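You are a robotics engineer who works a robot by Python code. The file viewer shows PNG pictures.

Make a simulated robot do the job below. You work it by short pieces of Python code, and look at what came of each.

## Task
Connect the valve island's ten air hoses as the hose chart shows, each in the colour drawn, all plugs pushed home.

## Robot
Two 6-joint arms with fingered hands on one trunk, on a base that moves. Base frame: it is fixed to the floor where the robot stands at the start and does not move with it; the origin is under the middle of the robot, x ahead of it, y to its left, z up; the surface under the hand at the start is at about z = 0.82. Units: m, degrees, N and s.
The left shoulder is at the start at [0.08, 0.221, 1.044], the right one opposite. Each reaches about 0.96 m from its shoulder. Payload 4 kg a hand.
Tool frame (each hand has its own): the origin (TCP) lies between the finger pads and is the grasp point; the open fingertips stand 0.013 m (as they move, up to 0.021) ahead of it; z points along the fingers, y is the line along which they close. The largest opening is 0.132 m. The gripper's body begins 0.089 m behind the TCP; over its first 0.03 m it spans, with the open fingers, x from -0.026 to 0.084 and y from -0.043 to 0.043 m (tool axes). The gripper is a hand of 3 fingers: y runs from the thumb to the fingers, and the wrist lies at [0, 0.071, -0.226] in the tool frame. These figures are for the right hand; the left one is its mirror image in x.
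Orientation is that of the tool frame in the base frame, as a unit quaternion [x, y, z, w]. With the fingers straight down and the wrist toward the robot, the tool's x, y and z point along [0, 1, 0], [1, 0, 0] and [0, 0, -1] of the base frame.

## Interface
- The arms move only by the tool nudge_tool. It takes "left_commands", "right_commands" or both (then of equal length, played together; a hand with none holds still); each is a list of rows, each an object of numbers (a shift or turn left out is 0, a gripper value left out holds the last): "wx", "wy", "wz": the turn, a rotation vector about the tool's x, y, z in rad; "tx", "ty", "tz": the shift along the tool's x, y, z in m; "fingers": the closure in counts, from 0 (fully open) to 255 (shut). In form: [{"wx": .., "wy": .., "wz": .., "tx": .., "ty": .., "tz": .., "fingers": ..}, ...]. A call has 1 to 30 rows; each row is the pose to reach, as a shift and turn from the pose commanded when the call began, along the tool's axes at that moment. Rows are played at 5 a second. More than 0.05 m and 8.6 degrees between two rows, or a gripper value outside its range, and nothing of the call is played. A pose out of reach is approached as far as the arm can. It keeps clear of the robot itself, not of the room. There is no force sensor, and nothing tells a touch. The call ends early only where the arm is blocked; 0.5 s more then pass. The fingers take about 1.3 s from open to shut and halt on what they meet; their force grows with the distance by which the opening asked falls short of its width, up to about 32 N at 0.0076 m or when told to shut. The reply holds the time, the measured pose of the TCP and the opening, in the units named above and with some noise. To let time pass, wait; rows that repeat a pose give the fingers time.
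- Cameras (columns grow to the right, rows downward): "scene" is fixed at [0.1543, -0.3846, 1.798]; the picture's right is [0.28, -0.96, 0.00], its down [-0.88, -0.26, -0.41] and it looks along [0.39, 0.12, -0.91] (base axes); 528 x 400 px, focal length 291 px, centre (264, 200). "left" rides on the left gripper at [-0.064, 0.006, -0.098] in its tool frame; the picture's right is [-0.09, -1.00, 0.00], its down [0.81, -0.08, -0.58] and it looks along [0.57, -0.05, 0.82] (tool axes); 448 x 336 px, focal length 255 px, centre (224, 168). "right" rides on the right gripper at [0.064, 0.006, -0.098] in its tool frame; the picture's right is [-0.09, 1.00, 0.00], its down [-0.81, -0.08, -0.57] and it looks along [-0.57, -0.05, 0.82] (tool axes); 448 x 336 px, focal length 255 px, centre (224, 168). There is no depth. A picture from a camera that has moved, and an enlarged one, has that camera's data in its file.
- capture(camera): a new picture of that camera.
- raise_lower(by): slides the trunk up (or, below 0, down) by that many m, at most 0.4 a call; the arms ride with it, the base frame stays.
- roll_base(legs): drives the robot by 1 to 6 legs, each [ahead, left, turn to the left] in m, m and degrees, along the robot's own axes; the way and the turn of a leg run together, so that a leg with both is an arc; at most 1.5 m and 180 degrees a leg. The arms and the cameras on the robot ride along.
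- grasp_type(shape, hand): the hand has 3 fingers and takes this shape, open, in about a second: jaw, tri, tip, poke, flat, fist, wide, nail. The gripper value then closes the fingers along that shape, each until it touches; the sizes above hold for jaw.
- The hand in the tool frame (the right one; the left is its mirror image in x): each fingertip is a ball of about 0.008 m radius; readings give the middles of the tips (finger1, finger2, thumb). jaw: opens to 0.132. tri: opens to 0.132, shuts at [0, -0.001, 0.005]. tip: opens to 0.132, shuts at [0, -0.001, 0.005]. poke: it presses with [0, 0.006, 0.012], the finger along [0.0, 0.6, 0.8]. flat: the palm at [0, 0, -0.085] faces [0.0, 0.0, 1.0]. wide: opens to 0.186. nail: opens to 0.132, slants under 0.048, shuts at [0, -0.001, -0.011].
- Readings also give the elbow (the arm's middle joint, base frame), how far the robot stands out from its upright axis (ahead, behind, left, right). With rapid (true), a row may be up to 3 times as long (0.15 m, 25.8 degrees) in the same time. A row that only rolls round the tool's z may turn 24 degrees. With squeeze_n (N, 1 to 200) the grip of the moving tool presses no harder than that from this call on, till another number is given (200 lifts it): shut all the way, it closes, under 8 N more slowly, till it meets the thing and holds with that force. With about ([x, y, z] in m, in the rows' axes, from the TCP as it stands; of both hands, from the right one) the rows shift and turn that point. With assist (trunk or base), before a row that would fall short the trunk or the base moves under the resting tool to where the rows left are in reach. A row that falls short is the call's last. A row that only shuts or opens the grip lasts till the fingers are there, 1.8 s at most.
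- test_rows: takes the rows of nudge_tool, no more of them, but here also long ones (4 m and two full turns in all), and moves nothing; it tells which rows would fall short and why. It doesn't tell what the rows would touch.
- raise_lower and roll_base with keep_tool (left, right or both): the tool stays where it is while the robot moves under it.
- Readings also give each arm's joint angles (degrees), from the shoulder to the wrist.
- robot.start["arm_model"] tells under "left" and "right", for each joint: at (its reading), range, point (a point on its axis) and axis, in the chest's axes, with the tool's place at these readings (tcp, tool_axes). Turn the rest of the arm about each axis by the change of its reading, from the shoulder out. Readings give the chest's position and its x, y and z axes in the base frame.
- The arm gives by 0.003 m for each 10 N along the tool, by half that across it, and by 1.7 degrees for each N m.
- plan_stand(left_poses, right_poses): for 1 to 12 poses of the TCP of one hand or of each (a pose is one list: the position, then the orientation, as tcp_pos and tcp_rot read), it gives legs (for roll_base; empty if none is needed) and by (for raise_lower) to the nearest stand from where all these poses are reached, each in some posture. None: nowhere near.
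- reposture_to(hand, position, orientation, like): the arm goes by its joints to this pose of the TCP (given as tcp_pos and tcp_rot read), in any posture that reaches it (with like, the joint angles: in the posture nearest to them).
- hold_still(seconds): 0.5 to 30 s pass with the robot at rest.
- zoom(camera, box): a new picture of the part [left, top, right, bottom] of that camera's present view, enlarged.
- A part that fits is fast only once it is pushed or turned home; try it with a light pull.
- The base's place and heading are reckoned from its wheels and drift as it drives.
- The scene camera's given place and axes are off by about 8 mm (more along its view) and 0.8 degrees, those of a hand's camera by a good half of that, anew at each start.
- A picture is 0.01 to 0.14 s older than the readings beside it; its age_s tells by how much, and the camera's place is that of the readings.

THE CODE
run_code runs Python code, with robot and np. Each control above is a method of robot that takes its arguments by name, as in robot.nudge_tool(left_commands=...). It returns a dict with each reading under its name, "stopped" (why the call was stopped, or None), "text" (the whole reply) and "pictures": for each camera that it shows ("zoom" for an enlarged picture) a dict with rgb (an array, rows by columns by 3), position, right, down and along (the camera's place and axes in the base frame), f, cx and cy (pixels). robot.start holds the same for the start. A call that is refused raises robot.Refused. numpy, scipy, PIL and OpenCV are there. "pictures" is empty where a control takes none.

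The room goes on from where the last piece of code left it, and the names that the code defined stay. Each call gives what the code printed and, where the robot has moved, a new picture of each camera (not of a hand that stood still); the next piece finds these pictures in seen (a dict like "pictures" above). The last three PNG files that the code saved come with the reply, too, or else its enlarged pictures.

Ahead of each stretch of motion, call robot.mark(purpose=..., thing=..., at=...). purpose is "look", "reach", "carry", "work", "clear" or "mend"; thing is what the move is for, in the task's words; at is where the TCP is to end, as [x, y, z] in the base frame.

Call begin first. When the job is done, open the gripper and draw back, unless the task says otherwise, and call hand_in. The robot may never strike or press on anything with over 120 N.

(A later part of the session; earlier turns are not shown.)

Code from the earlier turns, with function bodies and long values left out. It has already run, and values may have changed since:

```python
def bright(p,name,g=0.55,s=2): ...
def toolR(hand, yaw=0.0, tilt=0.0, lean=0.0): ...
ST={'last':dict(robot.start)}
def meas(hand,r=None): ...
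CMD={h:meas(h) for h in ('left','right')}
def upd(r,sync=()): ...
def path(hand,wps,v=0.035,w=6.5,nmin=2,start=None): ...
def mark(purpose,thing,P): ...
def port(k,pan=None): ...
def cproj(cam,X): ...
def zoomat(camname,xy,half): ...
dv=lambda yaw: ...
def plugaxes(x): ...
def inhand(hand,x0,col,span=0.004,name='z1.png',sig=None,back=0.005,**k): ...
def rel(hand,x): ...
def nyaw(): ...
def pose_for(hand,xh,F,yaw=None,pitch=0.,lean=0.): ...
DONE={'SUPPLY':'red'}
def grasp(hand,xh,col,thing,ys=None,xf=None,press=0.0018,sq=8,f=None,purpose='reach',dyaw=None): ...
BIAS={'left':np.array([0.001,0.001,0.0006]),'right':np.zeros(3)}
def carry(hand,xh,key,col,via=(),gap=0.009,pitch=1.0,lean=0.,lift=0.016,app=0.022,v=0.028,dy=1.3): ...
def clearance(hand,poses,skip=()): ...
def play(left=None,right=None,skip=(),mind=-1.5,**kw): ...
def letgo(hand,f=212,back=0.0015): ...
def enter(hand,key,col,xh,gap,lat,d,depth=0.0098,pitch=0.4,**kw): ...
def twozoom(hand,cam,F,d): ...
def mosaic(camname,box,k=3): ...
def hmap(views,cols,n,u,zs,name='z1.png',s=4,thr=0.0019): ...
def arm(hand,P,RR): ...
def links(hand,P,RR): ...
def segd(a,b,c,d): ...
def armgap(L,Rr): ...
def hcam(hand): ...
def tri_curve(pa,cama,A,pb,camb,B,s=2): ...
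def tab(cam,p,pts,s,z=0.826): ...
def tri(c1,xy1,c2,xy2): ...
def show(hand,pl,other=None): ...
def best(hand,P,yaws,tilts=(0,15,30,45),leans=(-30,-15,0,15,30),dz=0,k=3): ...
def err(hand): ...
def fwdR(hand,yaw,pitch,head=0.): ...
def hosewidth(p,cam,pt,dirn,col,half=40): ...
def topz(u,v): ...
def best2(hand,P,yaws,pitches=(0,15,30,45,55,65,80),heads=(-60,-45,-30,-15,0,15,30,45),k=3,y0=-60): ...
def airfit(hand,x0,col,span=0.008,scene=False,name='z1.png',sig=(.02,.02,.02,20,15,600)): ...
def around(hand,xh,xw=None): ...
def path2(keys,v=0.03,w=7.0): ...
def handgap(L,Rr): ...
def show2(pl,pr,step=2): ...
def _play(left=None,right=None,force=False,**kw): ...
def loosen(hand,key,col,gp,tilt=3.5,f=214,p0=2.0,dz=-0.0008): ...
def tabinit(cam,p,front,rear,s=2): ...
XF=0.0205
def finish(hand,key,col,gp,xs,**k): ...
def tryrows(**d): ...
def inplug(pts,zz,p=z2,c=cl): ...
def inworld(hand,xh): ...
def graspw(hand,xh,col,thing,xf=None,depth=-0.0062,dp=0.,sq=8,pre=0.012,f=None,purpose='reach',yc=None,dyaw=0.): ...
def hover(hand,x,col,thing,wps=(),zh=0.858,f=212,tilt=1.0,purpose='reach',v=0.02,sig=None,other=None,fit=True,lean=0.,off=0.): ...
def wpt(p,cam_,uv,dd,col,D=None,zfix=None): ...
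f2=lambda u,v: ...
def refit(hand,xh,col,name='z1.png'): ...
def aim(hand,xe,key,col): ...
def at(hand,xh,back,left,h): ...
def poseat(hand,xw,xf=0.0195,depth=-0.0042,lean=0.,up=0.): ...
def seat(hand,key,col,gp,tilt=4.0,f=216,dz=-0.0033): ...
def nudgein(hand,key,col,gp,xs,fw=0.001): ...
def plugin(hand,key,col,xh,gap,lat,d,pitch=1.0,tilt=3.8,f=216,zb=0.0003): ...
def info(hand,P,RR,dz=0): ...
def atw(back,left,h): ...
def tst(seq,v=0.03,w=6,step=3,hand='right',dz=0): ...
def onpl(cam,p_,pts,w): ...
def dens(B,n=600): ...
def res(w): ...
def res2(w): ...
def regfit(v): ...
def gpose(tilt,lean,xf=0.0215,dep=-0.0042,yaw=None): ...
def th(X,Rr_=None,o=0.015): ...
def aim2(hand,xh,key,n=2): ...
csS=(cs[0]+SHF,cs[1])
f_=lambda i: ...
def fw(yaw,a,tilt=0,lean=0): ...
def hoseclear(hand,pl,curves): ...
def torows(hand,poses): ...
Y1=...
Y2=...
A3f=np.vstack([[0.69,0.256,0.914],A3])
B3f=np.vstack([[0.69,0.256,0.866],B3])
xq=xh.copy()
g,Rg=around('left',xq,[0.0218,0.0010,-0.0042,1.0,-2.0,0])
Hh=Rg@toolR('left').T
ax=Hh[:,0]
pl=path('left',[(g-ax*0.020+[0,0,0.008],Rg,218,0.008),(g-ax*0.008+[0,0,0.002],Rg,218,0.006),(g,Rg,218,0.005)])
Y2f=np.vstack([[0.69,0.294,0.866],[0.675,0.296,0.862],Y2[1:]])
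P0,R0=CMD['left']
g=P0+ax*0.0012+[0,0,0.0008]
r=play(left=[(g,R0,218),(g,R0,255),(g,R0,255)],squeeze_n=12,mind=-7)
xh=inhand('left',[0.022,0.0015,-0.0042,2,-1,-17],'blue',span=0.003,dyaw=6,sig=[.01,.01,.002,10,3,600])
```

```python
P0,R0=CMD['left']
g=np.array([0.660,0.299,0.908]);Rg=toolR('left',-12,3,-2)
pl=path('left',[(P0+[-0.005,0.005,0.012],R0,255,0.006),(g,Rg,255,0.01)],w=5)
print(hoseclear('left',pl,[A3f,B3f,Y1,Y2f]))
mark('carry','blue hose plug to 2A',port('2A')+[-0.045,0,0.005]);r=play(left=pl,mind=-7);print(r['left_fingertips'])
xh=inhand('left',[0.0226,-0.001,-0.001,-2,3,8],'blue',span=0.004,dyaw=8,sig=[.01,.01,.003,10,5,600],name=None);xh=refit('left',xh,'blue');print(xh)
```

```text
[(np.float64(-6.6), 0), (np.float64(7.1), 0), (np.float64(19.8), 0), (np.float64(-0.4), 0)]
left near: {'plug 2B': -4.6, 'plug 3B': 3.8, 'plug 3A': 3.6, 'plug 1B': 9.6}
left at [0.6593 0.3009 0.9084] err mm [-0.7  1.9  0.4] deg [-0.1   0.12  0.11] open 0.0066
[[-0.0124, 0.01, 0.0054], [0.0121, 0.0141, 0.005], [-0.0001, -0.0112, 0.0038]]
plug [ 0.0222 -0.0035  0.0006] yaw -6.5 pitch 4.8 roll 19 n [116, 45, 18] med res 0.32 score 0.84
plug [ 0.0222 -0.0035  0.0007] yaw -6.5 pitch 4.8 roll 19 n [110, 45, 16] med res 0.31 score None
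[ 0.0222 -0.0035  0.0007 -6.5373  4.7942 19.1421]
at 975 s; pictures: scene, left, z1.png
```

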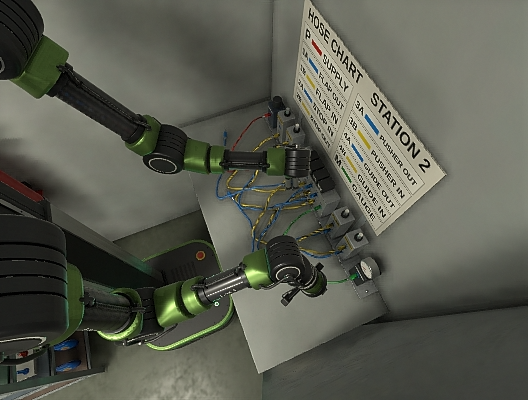

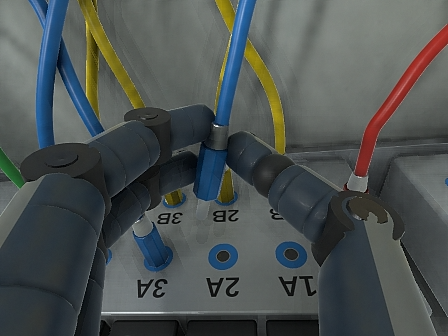

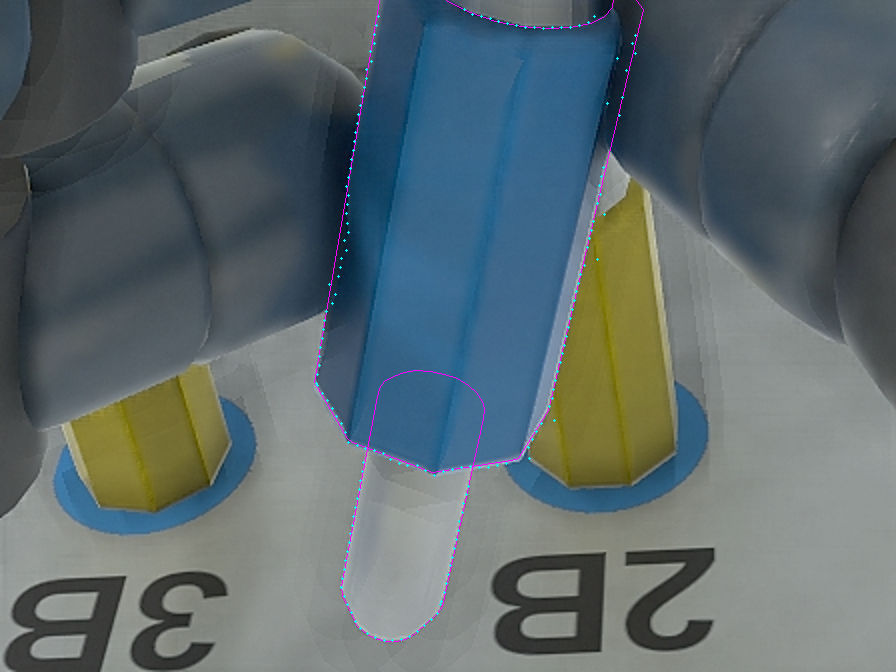

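```python
P1,R1=pose_for('left',xh,port('2A')-dv(nyaw())*0.0075,pitch=3.0,lean=0);print(P1,clearance('left',[(P1,R1,240)]))
xh,gap,lat,d=carry('left',xh,'2A','blue',via=[],lift=0,dy=1.5,v=0.012,app=0.008,pitch=3.0,gap=0.009)
print(xh,gap,lat,d)
```

```text
[0.6948 0.2953 0.9145] {'island': 2.7, 'valves': 6.4, 'plug 3A': 1.1}
left near: {'plug 3A': 2.9}
left at [0.6785 0.298  0.9138] err mm [ 0.9  1.8 -0.7] deg [ 0.04  0.05 -0.1 ] open 0.0066
[[-0.0124, 0.01, 0.0054], [0.0121, 0.0141, 0.005], [-0.0001, -0.0112, 0.0038]]
plug [ 0.0221 -0.0037  0.0008] yaw -6.7 pitch 5.0 roll 16 n [116, 45, 16] med res 0.39 score None
left {'GUIDE OUT': [-0.73, 2.42, 8.403, 79], '1A': [1.04, 1.75, 8.397, 116], '2A': [1.5, 1.67, 8.458, 110]}
2A tip gap 9.4 mm, off u 0.41 z -0.12, yaw -1.7 pitch 3.1; body gap 25.0 | hand-cmd [-0.2  1.1 -1.1]
[ 0.0221 -0.0037  0.0008 -6.6708  5.005  16.3395] 0.009353337848937148 [ 0.      0.0004 -0.0001] [ 0.9975 -0.0442  0.0546]
at 977 s; pictures: scene, left, z1.png
```

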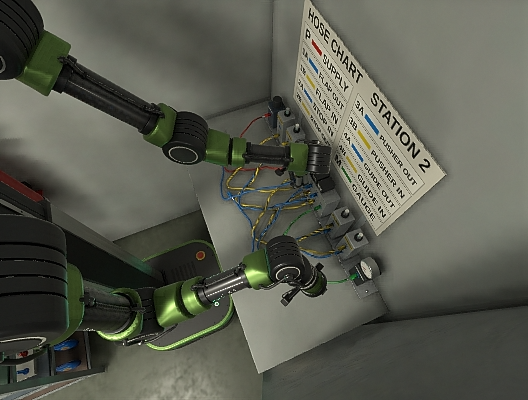

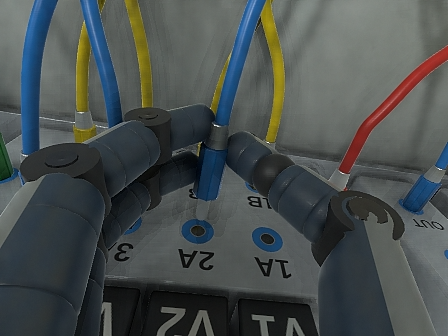

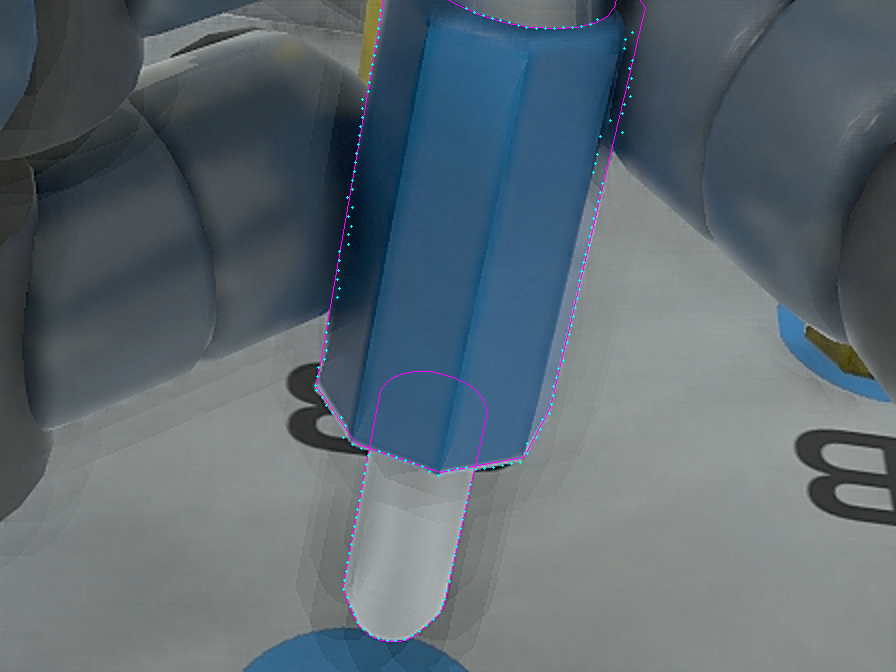

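```python
gap2,lat2,d2=aim2('left',xh,'2A')
dd=plugaxes([0,0,0,nyaw()-0.7,3.1,0])[:,0]
gp,xs,Pw=enter('left','2A','blue',xh,(gap+gap2)/2,(lat+lat2)/2-[0,0,0.0002],dd,pitch=2.2)
print(gp,xs)
```

```text
[ 0.05  0.   -0.05] [ 8.79  0.01  0.45 -0.64]
[ 0.05  0.   -0.05] [ 8.79  0.01  0.45 -0.64]
left near: {'island': 1.0, 'valves': 4.3, 'chart': 11.0, 'plug 3A': 2.0}
left at [0.6932 0.2969 0.9152] err mm [-3.3  1.9 -0.4] deg [-0.11 -0.03 -0.28] open 0.0063
[[-0.0124, 0.01, 0.0054], [0.0121, 0.0141, 0.005], [-0.0001, -0.0112, 0.0038]]
2A body gap 10.1 mm off [ 0.3 -0.3] yaw -0.3 pitch 2.8 nfer 19 ring (8.509, 68) | in hand [22.1 -3.1  0.7] [-5.8  5.4] hand-socket [-32.3   1.6  -0. ] hand-cmd [-4.   0.5 -1.2]
0.010062077750290874 [ 0.0221 -0.0031  0.0007 -5.7718  5.4415 17.5145]
at 978 s; pictures: scene, left, z1.png
```

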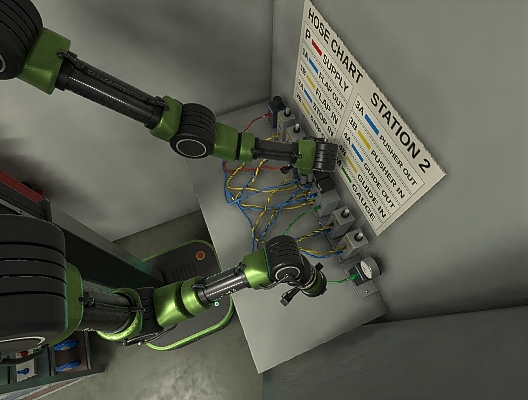

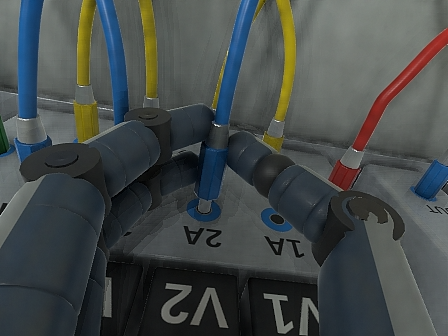

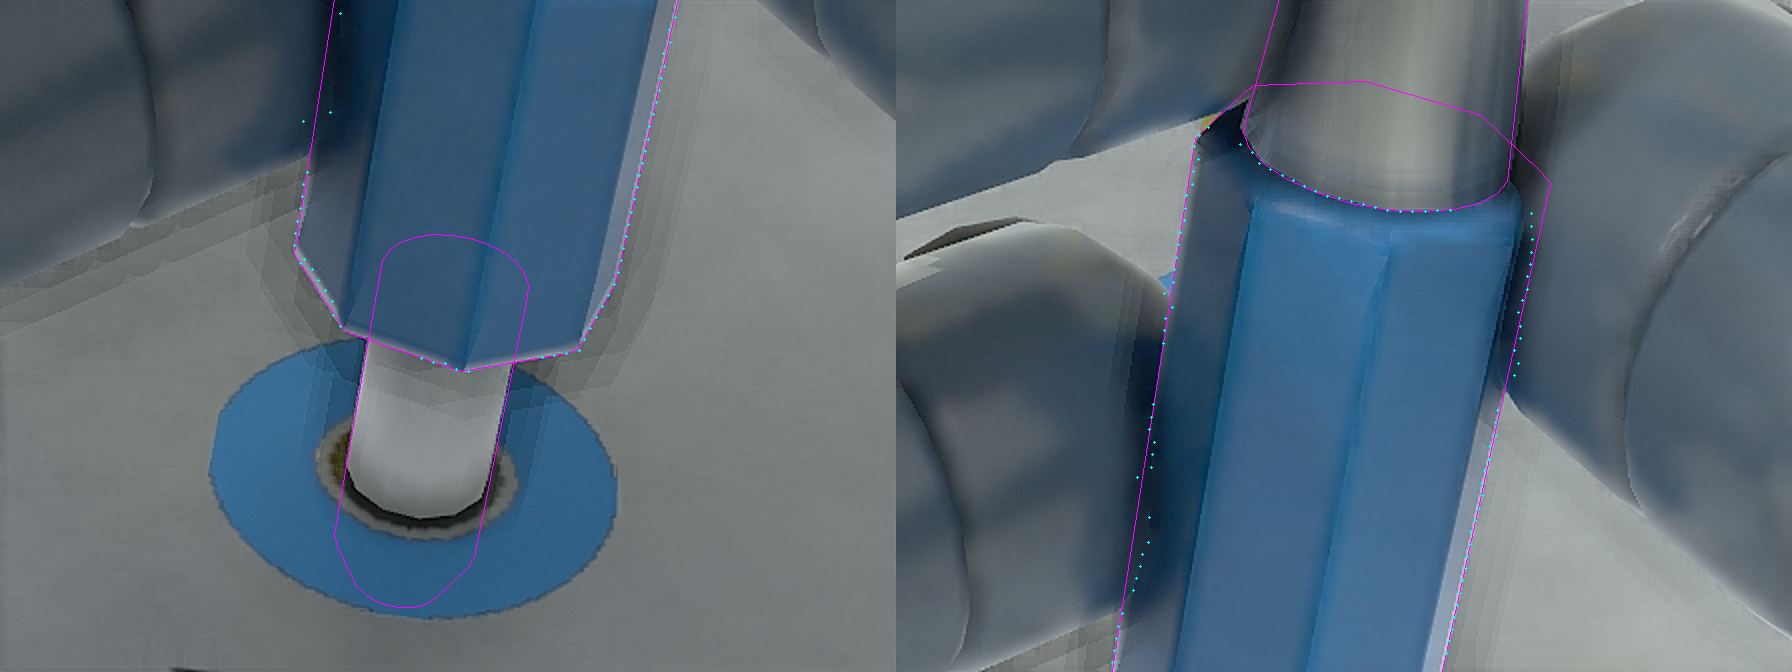

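```python
gp,xs,Pw=nudgein('left','2A','blue',gp,xs,0.0022);print(gp,xs)
```

```text
left near: {'island': -1.2, 'valves': 2.1, 'chart': 8.8, 'plug 3A': 2.2}
left at [0.6973 0.2959 0.9156] err mm [-1.4  1.2 -1.1] deg [-0.    0.02 -0.18] open 0.0062
2A body gap 6.7 mm off [ 0.1 -0.1] yaw 0.1 pitch 1.1 nfer 21 ring (8.455, 68) | in hand [22.2 -3.   0.1] [-5.4  3.9] hand-socket [-29.1   1.3   0.8] hand-cmd [-3.   0.5 -1.4]
0.006723357410455406 [ 0.0222 -0.003   0.0001 -5.4234  3.8884 17.1269]
at 979 s; pictures: scene, z1.png
```

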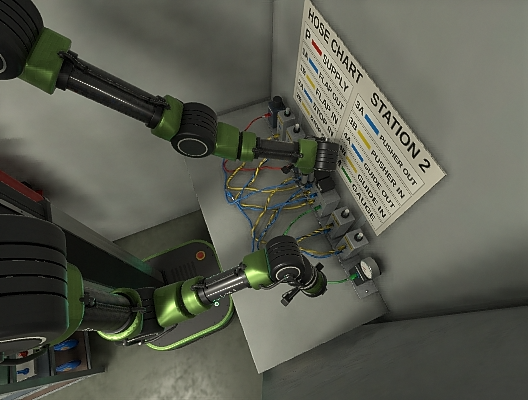

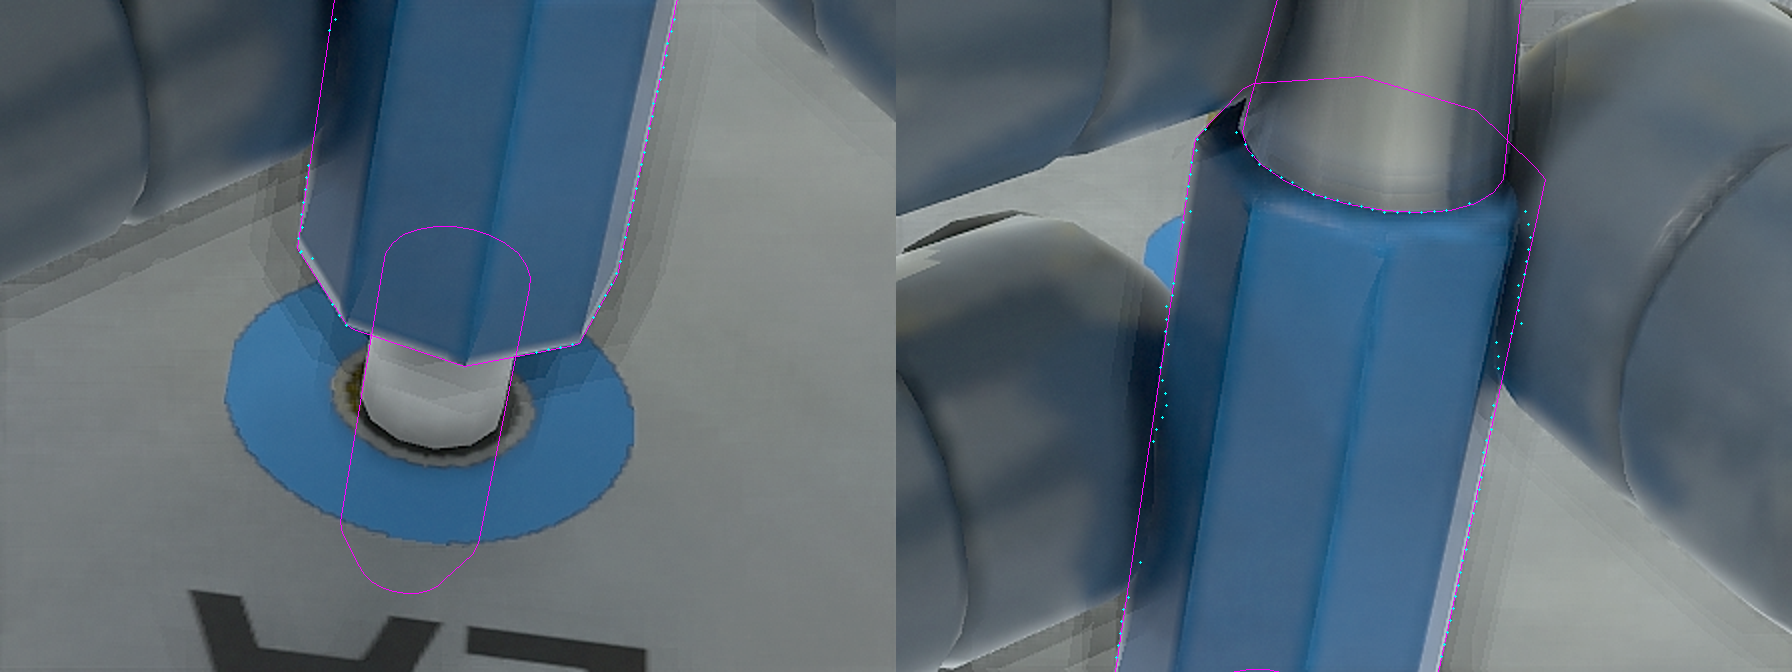

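```python
gp,xs,Pw=seat('left','2A','blue',gp,tilt=4,dz=-0.0025,f=220)
print(gp,xs,DONE.get('2A'))
```

```text
left near: {'island': -1.3, 'valves': 2.1, 'chart': 8.8, 'plug 3A': -1.3}
left at [0.6914 0.2943 0.9179] err mm [-1.5  2.   1.1] deg [-0.25  0.27  0.05] open 0.019
2A body gap 6.9 mm off [ 0.6 -0.5] yaw -2.5 pitch 4.9 nfer 22 ring (8.499, 68) | in hand [26.4  3.7 -4.9] [-0.1  1.1] hand-socket [-33.7  -1.5   2.7] hand-cmd [-1.8  0.1  0.3]
at home: {'island': 3.7, 'valves': 9.7, 'plug 3A': 2.5}
left near: {'island': -5.9, 'valves': 0.1, 'plug 3A': 0.6}
left at [0.7014 0.2949 0.9161] err mm [-9.3  1.7 -3.7] deg [0.09 1.18 0.21] open 0.01
[[-0.0118, 0.0077, 0.0046], [0.0125, 0.0095, 0.0049], [0.0004, -0.0144, 0.0023]]
2A body gap -0.6 mm off [0.3 0. ] yaw -2.1 pitch 0.8 nfer 21 ring (8.483, 68) | in hand [23.9  2.2 -3.1] [ 0.3 -2.1] hand-socket [-23.5  -0.6   1.9] hand-cmd [-9.4  0.  -3.4]
left near: {'island': -4.4, 'valves': 1.6, 'plug 3A': 2.1}
left at [0.7002 0.2937 0.9173] err mm [ 2.1  0.3 -1.1] deg [-0.21  0.17  0.1 ] open 0.01
2A body gap -0.6 mm off [0.2 0.1] yaw -1.6 pitch 0.6 nfer 21 ring (8.495, 68) | in hand [25.5  2.6 -4.4] [ 0.8 -3.3] hand-socket [-25.2  -0.8   2.9] hand-cmd [ 1.5 -0.4 -1.1]
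DONE 2A
-0.0006329668938120177 [ 0.0255  0.0026 -0.0044  0.8343 -3.288  20.5406] blue
at 986 s; pictures: scene, left, z1.png, z2.png
```

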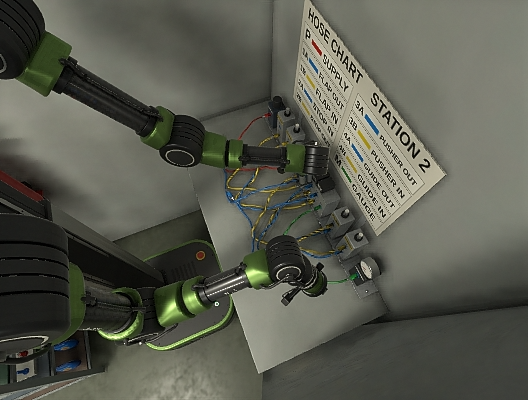

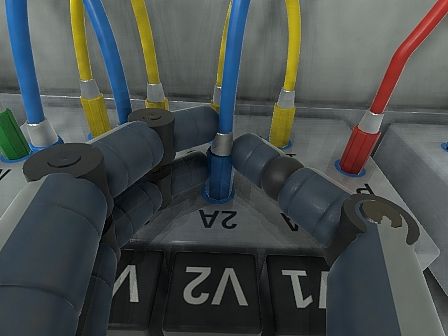

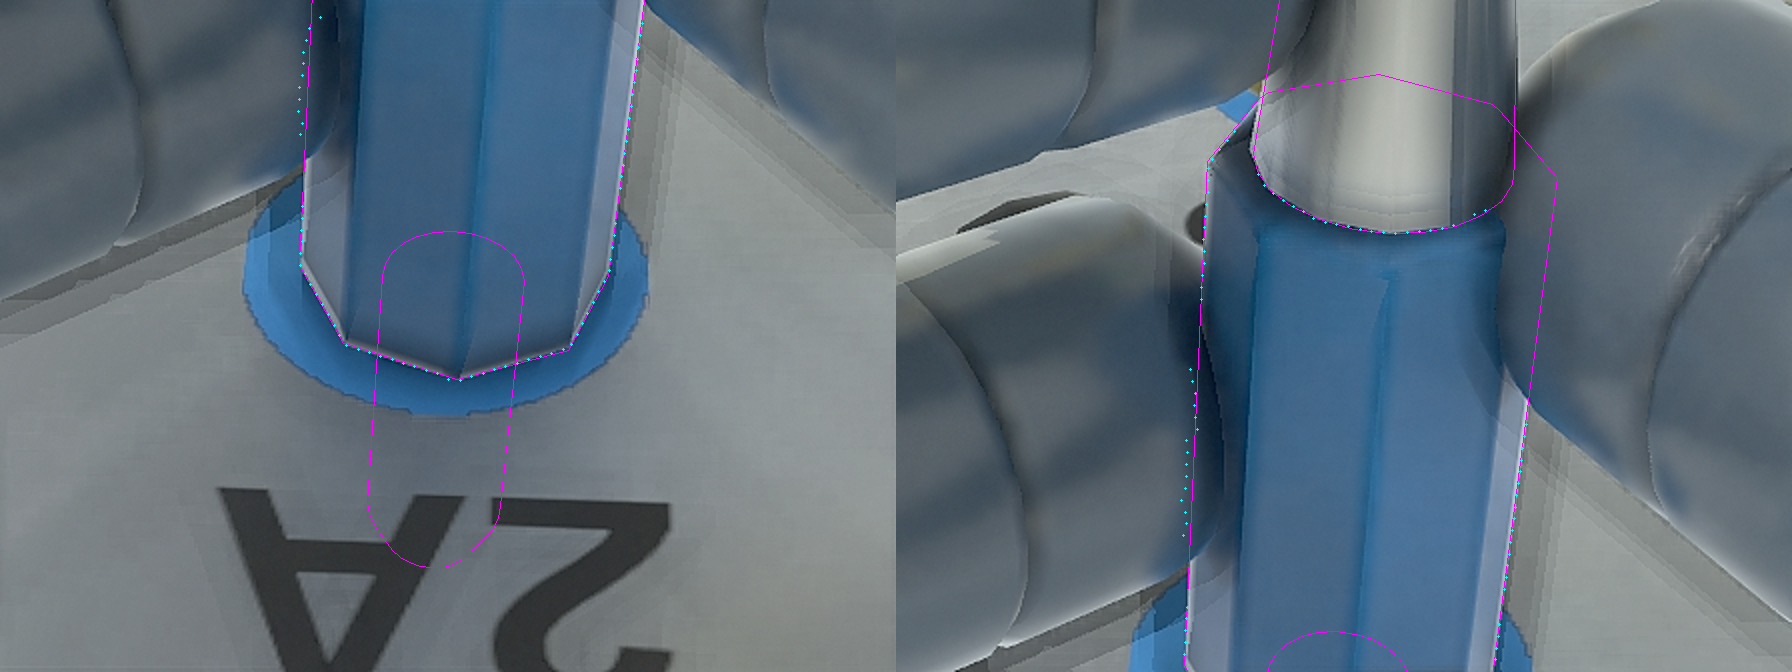

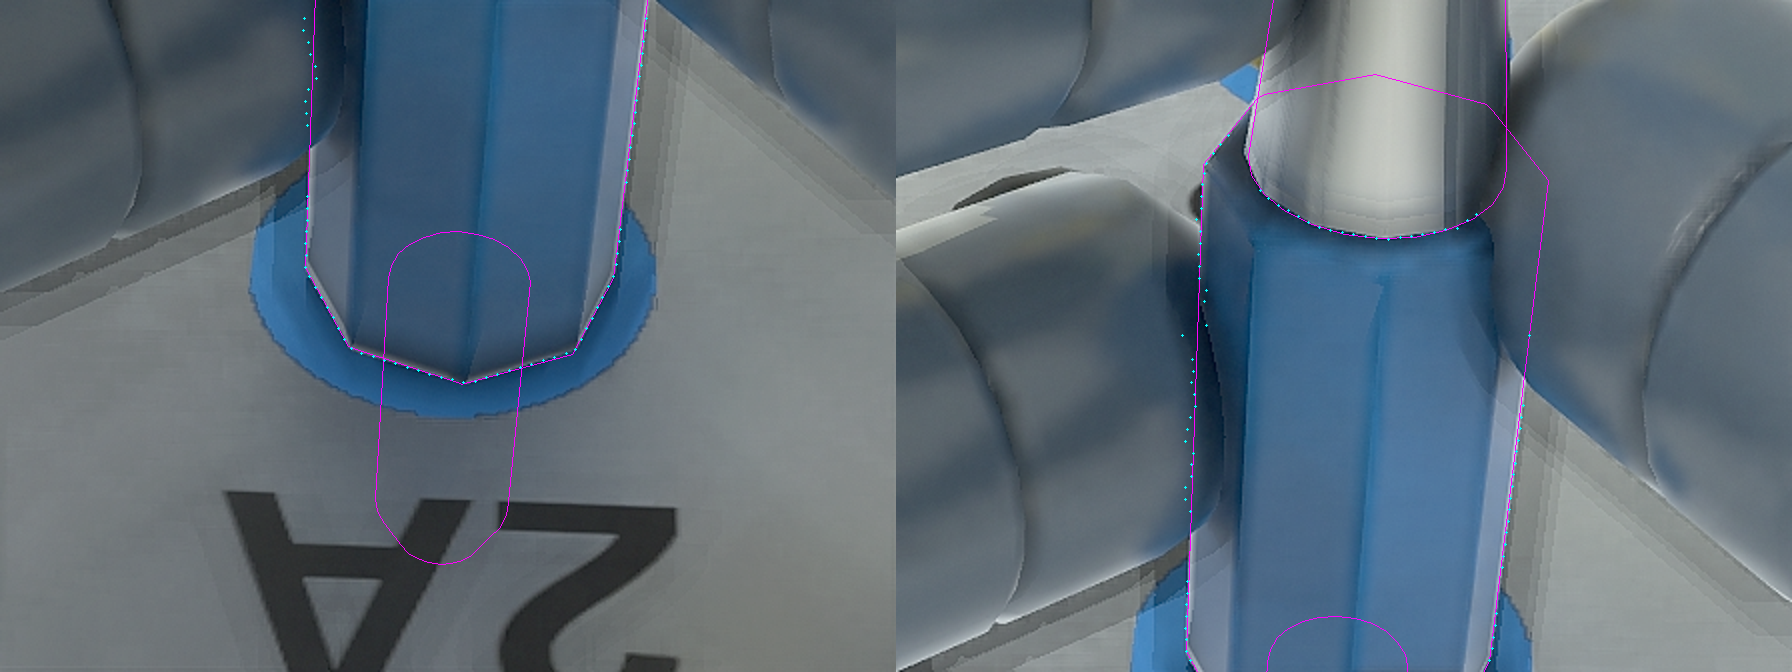

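```python
zs=zoomat('scene',cproj(csS,[0.53,0.45,0.83]),0.22);bright(zs,'b.png',0.7,2)
z2=zoomat('scene',cproj(csS,[0.53,0.63,0.83]),0.06);bright(z2,'c.png',0.7,2)
```

```text
at 986 s; pictures: b.png, c.png
```

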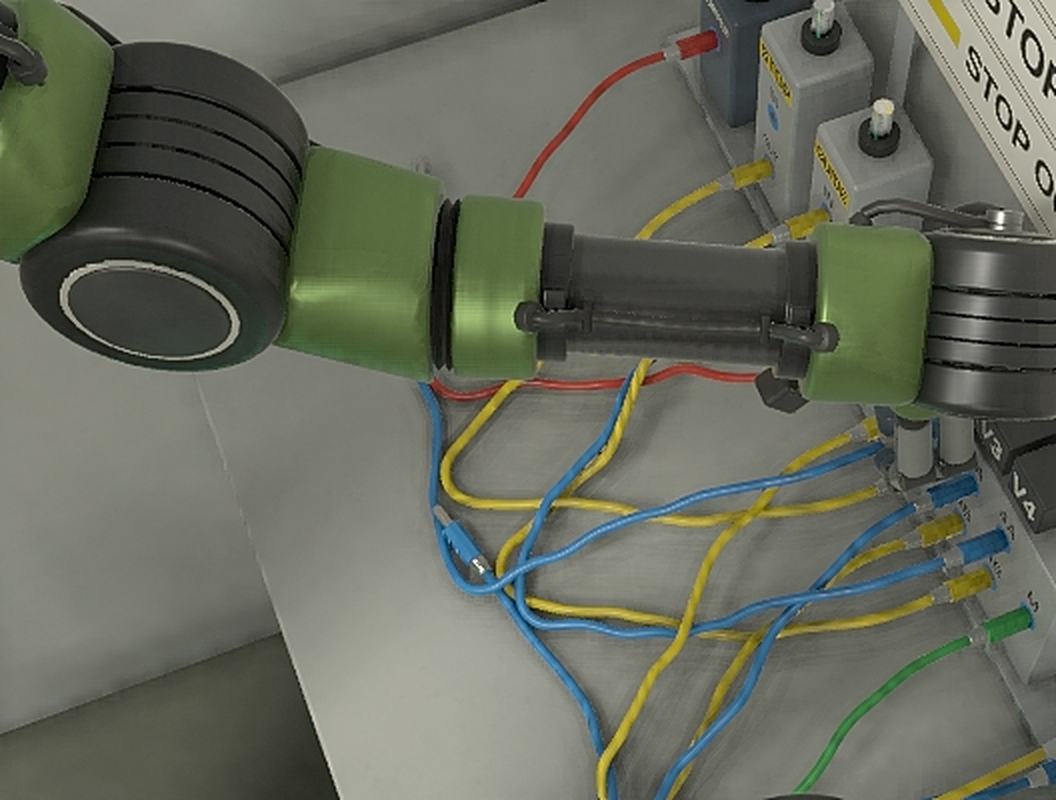

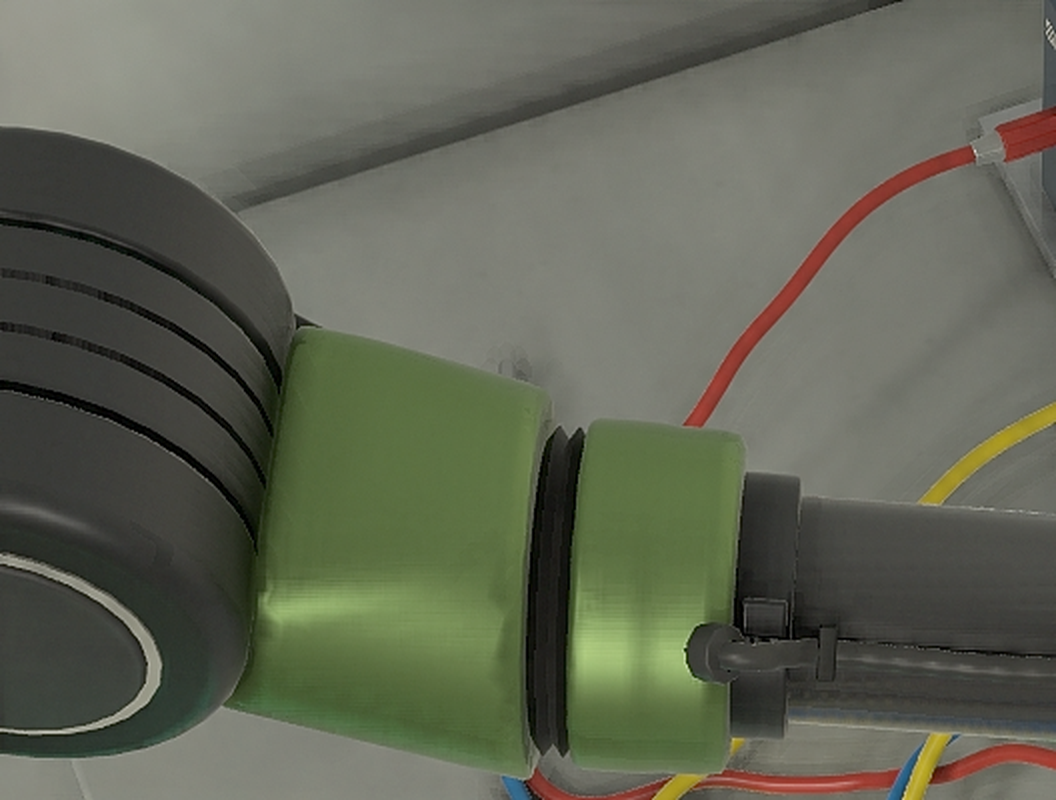

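```python
tab(csS,z2,[(507,362)],2,0.828)
tab(csS,zs,[(440,510),(450,525),(472,560),(484,573),(520,612),(560,665),(595,725)],2,0.828)
print('B2');tab(csS,zs,[(422,385),(437,430),(433,500),(445,560),(480,591),(520,572),(570,548),(630,515)],2,0.835)
f_=lambda i:i and (i[0],i[1][2],i[1][4])
for dz in (0,0.03,0.05,0.07,0.085):
    print(dz,'B2',[f_(info('left',(0.517,0.612,z),toolR('left',78,t,0),dz)) for z,t in ((0.835,0),(0.858,1))],'B1',[f_(info('left',(0.455,0.345,z),toolR('left',100,t,0),dz)) for z,t in ((0.835,0),(0.858,1))],[f_(info('left',port(k)+[-0.016,0,0.005],toolR('left',-2,4,0),dz)) for k in ('STOP IN','1A')])
```

```text
(507, 362) [0.53  0.649 0.828]
(440, 510) [0.454 0.401 0.828]
(450, 525) [0.456 0.389 0.828]
(472, 560) [0.46  0.362 0.828]
(484, 573) [0.464 0.351 0.828]
(520, 612) [0.474 0.319 0.828]
(560, 665) [0.483 0.279 0.828]
(595, 725) [0.488 0.236 0.828]
B2
(422, 385) [0.473 0.484 0.835]
(437, 430) [0.471 0.45  0.835]
(433, 500) [0.452 0.405 0.835]
(445, 560) [0.445 0.365 0.835]
(480, 591) [0.457 0.338 0.835]
(520, 572) [0.483 0.34  0.835]
(570, 548) [0.516 0.343 0.835]
(630, 515) [0.557 0.349 0.835]
0 B2 [(-3, 72.0, -118.0), (-7, 77.0, -122.0)] B1 [(-6, 84.0, -121.0), (-10, 88.0, -125.0)] [(28, 66.0, -87.0), (18, 54.0, -97.0)]
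0.03 B2 [(2, 65.0, -113.0), (-2, 71.0, -117.0)] B1 [(-1, 78.0, -116.0), (-5, 83.0, -120.0)] [(32, 60.0, -83.0), (23, 46.0, -92.0)]
0.05 B2 [(6, 59.0, -109.0), (2, 66.0, -113.0)] B1 [(3, 73.0, -112.0), (-1, 78.0, -116.0)] [(35, 55.0, -80.0), (27, 39.0, -88.0)]
0.07 B2 [(10, 53.0, -105.0), (6, 60.0, -109.0)] B1 [(7, 68.0, -108.0), (2, 74.0, -113.0)] [(38, 49.0, -77.0), (27, 29.0, -83.0)]
0.085 B2 [(14, 47.0, -101.0), (9, 56.0, -106.0)] B1 [(9, 64.0, -106.0), (5, 70.0, -110.0)] [(41, 44.0, -74.0), None]
at 986 s; pictures: none, as the robot has not moved
```

```python
wps=letgo('left',220)
P0,R0=CMD['left']
pl=path('left',[(P0+[-0.007,0,0.020],R0,220,0.012),(P0+[-0.028,0.012,0.030],R0,216,0.02)])
r=play(left=pl,skip=['plug 2A'],mind=-6)
x=np.array([0.5265,0.6335,0.828,78,0,0]);g=x[:3]-XF*dv(x[3])
mark('reach','blue hose plug for STOP IN',np.r_[g[:2],0.858])
r=robot.raise_lower(by=0.06);upd(r,('left','right'));BIAS['left']=np.zeros(3);print(meas('left')[0],meas('right')[0],ST['last'].get('chest_pos'))
zs=zoomat('scene',cproj(csS,[0.53,0.45,0.83]),0.22);bright(zs,'b.png',0.7,2)
```

```text
left near: {'island': 5.4, 'valves': 11.4, 'plug 3A': 0.5, 'plug 2A': 2.0}
left at [0.697  0.2936 0.9188] err mm [-2.6  0.2  0.4] deg [-0.26  0.27  0.1 ] open 0.018
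left near: {'island': 5.7, 'valves': 11.7, 'plug 3A': 3.1}
left at [0.6704 0.3056 0.9482] err mm [-1.2  0.2 -0.2] deg [-0.21  0.16  0.05] open 0.0192
[0.671  0.3078 1.0075] [ 0.5586 -0.0196  1.0413] None
at 990 s; pictures: scene, right, left, b.png
```

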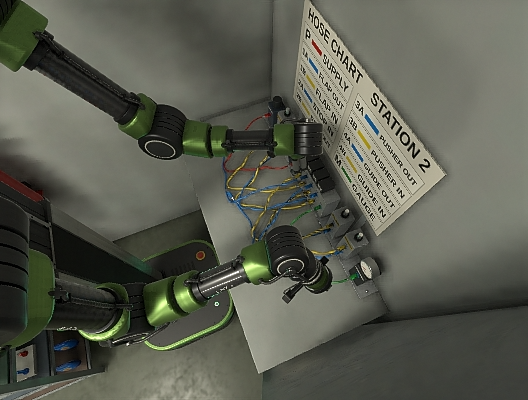

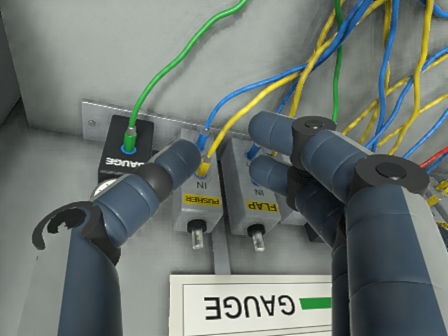

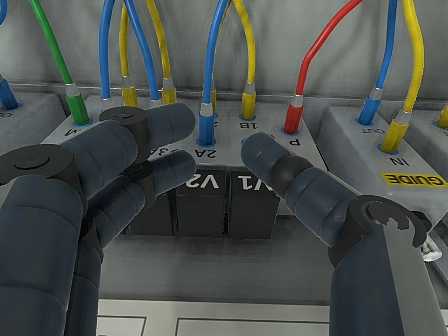

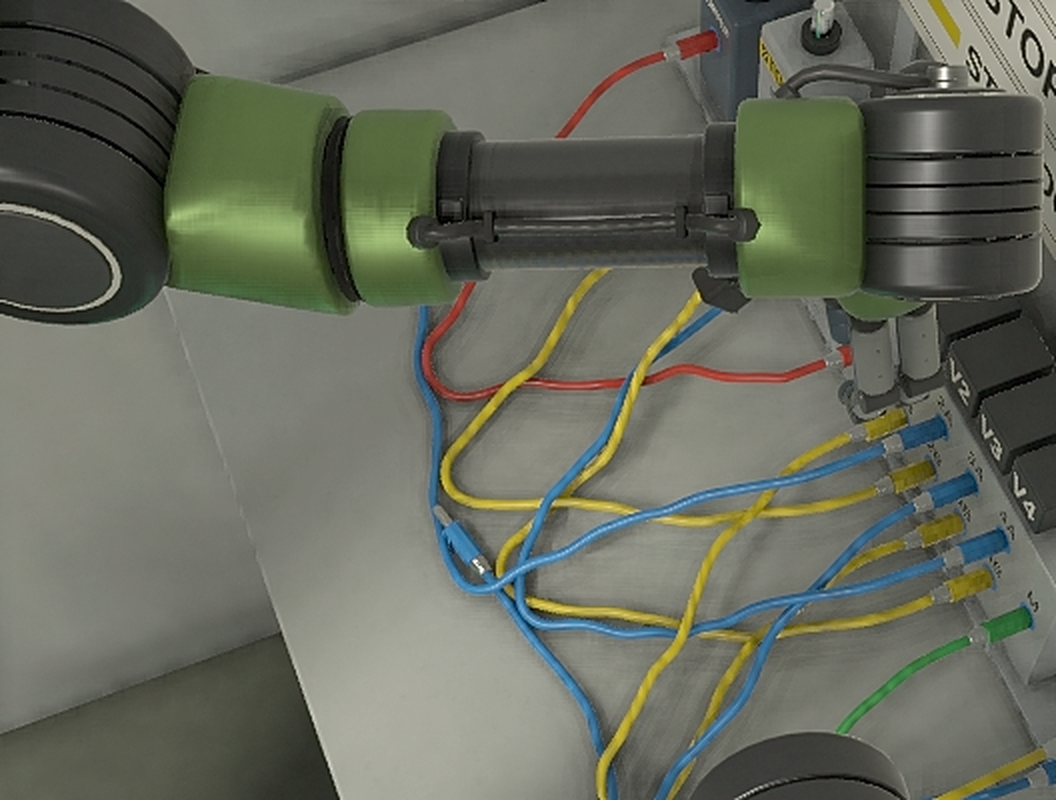

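```python
wps=[((0.585,0.47,0.945),toolR('left',35,6,-8),214,0.04),((0.525,0.59,0.89),toolR('left',70,3,-4),212,0.035)]
Rh=toolR('left',x[3],1,0);hov=np.r_[g[:2],0.858]
pl=path('left',[(np.array(w[0]),)+w[1:] for w in wps]+[(hov,Rh,212,0.02)],w=7.5);print([info('left',p[0],p[1])[0] for p in pl],clearance('left',pl))
mark('reach','blue hose plug for STOP IN',hov);r=play(left=pl)
xh=inhand('left',rel('left',x),'blue',span=0.008,sig=[.02,.02,.002,20,2,600],back=0.008);print(xh,inworld('left',xh))
```

```text
[9, 8, 6, 5, 5, 5, 4, 3, 3, 2, 2, 3, 4, 4] {}
left at [0.5233 0.6149 0.8614] err mm [1.1 1.5 3.4] deg [ 0.05 -0.03 -0.18] open 0.0208
plug [ 0.021   0.0041 -0.0328] yaw -7.8 pitch -0.0 roll 2 n [134, 36, 24] med res 0.15 score 0.96
[ 0.021   0.0041 -0.0328 -7.8156 -0.0024  1.6838] [ 0.5239  0.6368  0.829  70.0054  1.0461  1.6838]
at 993 s; pictures: scene, left, z1.png
```

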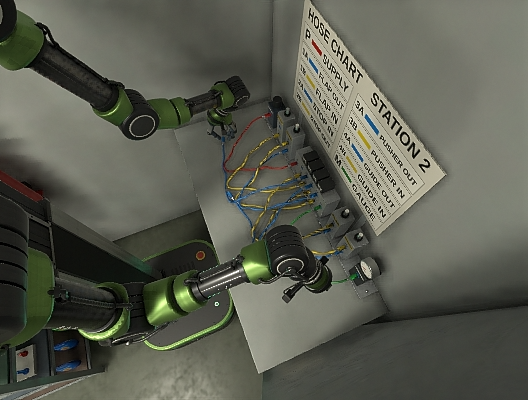

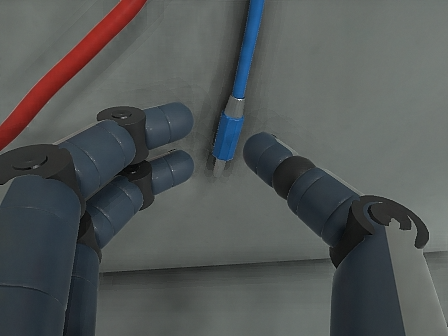

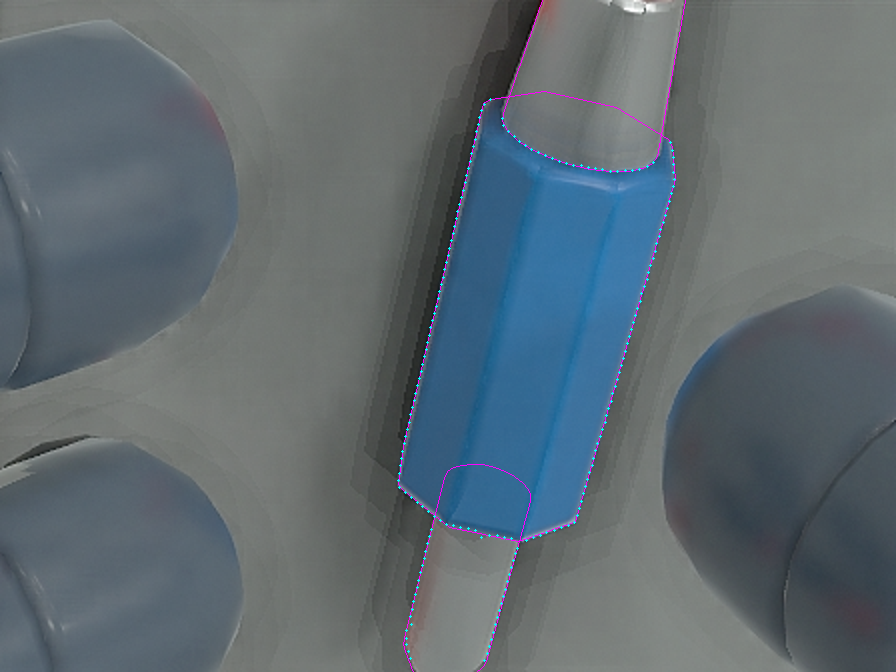

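```python
xh=grasp('left',xh,'blue','blue hose plug for STOP IN',xf=0.0205,press=0.0014,sq=7)
print(xh)
```

```text
left at [0.5187 0.6156 0.8357] err mm [ 2.3 -0.2  5.1] deg [-0.03  0.09 -0.07] open 0.0092
[[-0.012, 0.0094, 0.0053], [0.0122, 0.0121, 0.0043], [0.0005, -0.0148, 0.0044]]
plug [ 0.0205  0.0019 -0.0071] yaw -0.4 pitch -0.8 roll -1 n [115, 40, 25] med res 0.38 score 0.9
[ 0.0205  0.0019 -0.0071 -0.4162 -0.8268 -1.0609]
at 995 s; pictures: scene, left, z1.png
```

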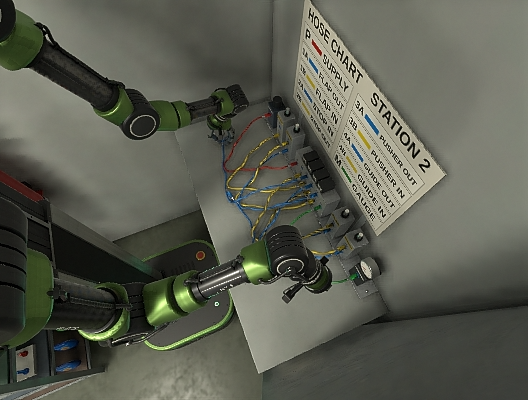

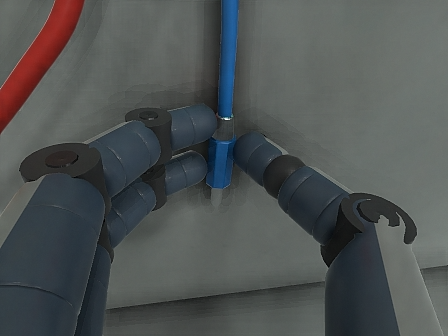

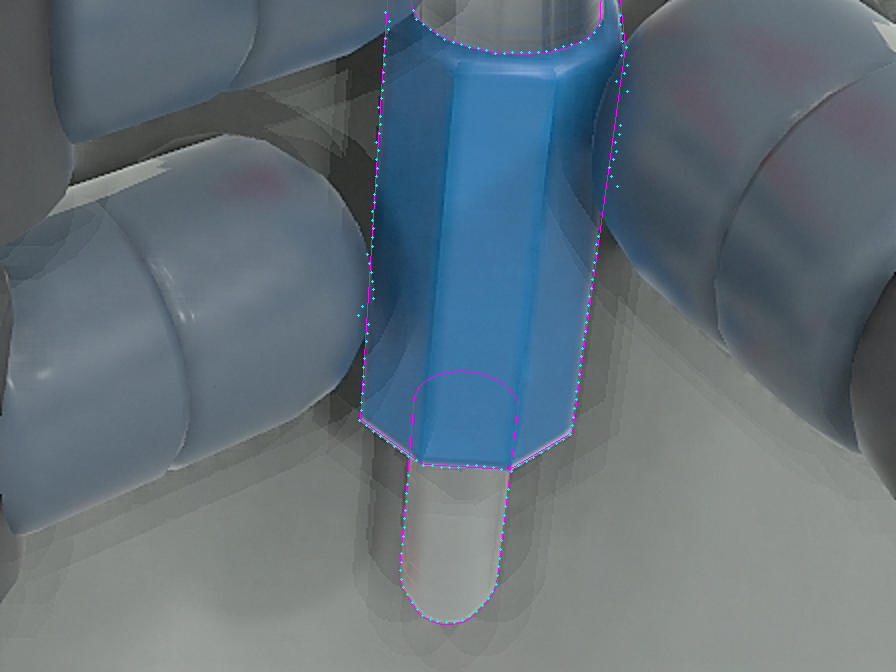

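```python
P0,R0=CMD['left'];BIAS['left']=np.array([0.001,0.001,0.0025])
Pp=P0+[0,0,-0.0007]
wps=[(P0+[0.002,0,0.020],toolR('left',69,7,0),255,0.008),(np.array([0.560,0.606,0.885]),toolR('left',56,16,0),255,0.016),(np.array([0.615,0.570,0.905]),toolR('left',34,20,0),255,0.016)]
pl=[(Pp,R0,255)]+path('left',wps,w=5,start=(Pp,R0));print([info('left',p[0],p[1])[0] for p in pl],clearance('left',pl))
mark('carry','blue hose plug to STOP IN',port('STOP IN')+[-0.045,0,0.007]);r=play(left=pl,squeeze_n=7);print(r['left_fingertips'])
xh=refit('left',xh,'blue');print(xh)
zs=zoomat('scene',cproj(csS,[0.53,0.47,0.83]),0.2);bright(zs,'b.png',0.7,2)
```

```text
[12, 11, 10, 9, 9, 10, 10, 12, 14, 16, 18, 20, 21] {}
left at [0.6149 0.5694 0.9072] err mm [-0.1 -0.6  2.2] deg [ 0.35 -0.36 -0.28] open 0.0071
[[-0.012, 0.0099, 0.005], [0.0123, 0.0108, 0.0055], [-0.0007, -0.0124, 0.0039]]
plug [ 0.0206  0.0017 -0.0079] yaw 2.2 pitch -1.4 roll 0 n [94, 41, 22] med res 0.36 score None
[ 0.0206  0.0017 -0.0079  2.2229 -1.4095  0.4672]
at 999 s; pictures: scene, left, z1.png, b.png
```

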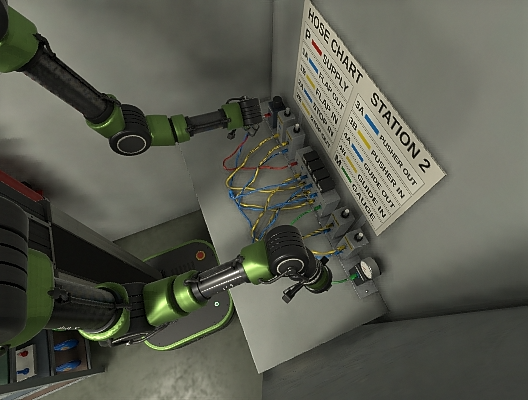

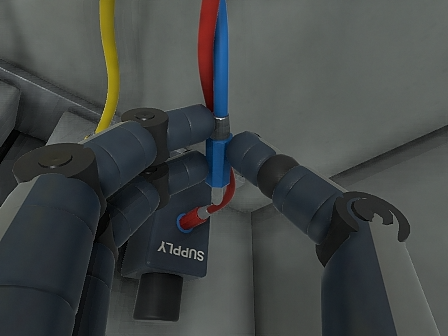

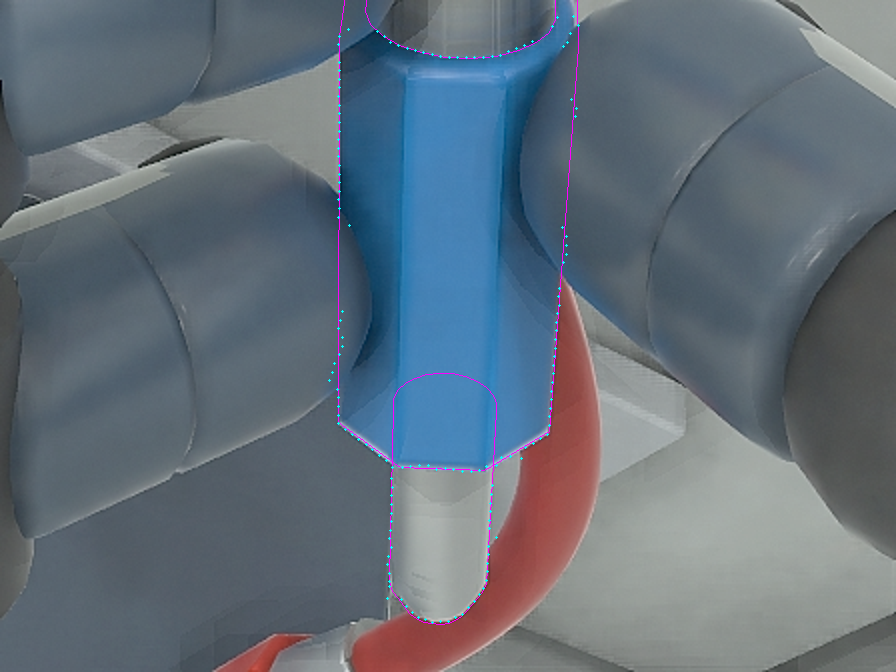

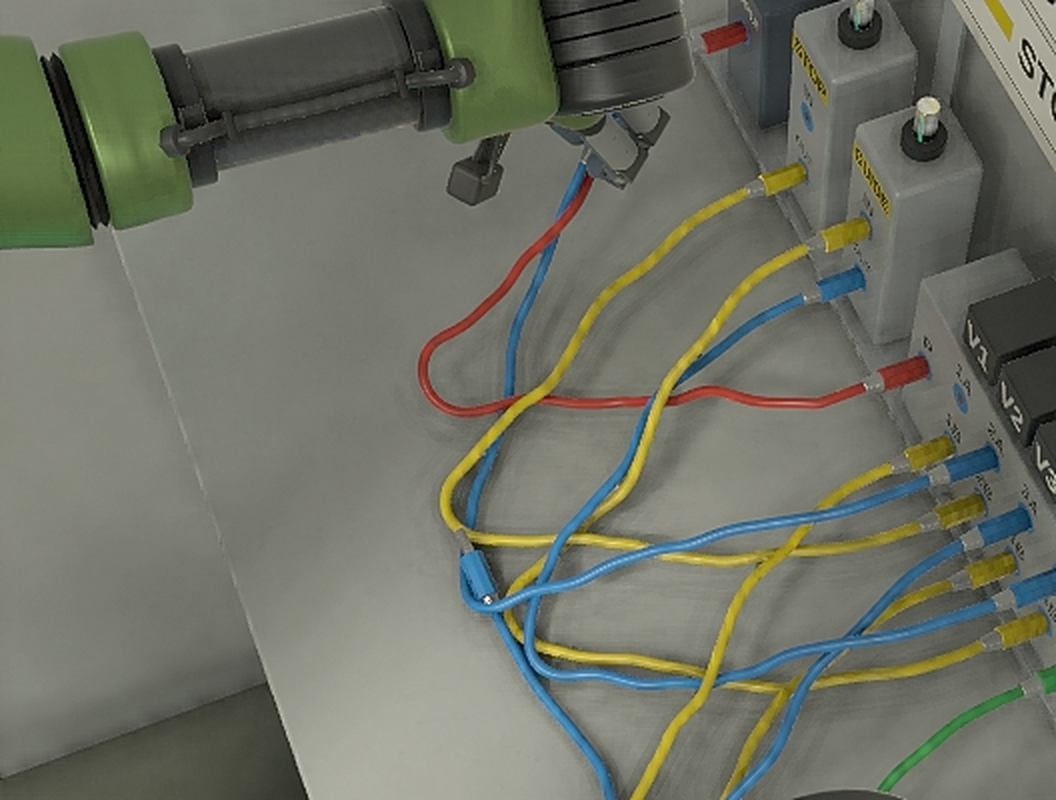

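```python
wps=[(np.array([0.555,0.606,0.900]),toolR('left',56,20,-3),255,0.016),(np.array([0.505,0.618,0.900]),toolR('left',70,21,-7),255,0.016),(np.array([0.465,0.620,0.903]),toolR('left',80,22,-10),255,0.014)]
pl=path('left',wps,w=5);print([info('left',p[0],p[1])[0] for p in pl],clearance('left',pl))
mark('mend','blue hose out from under the red hose',pl[-1][0]);r=play(left=pl);print(r['left_fingertips'])
xh=refit('left',xh,'blue');print(xh)
zs=zoomat('scene',cproj(csS,[0.53,0.47,0.83]),0.2);bright(zs,'b.png',0.7,2)
```

```text
[21, 19, 17, 15, 13, 12, 10, 9, 8, 8, 7, 6, 6] {}
left at [0.4663 0.6202 0.9047] err mm [1.3 0.2 1.7] deg [ 0.06 -0.35 -0.14] open 0.007
[[-0.012, 0.0099, 0.005], [0.0117, 0.0107, 0.0046], [0.0004, -0.0117, 0.0041]]
plug [ 0.0213  0.0022 -0.008 ] yaw 4.0 pitch 1.6 roll 2 n [97, 44, 21] med res 0.39 score None
[ 0.0213  0.0022 -0.008   3.9544  1.6407  2.3863]
at 1002 s; pictures: scene, left, z1.png, b.png
```

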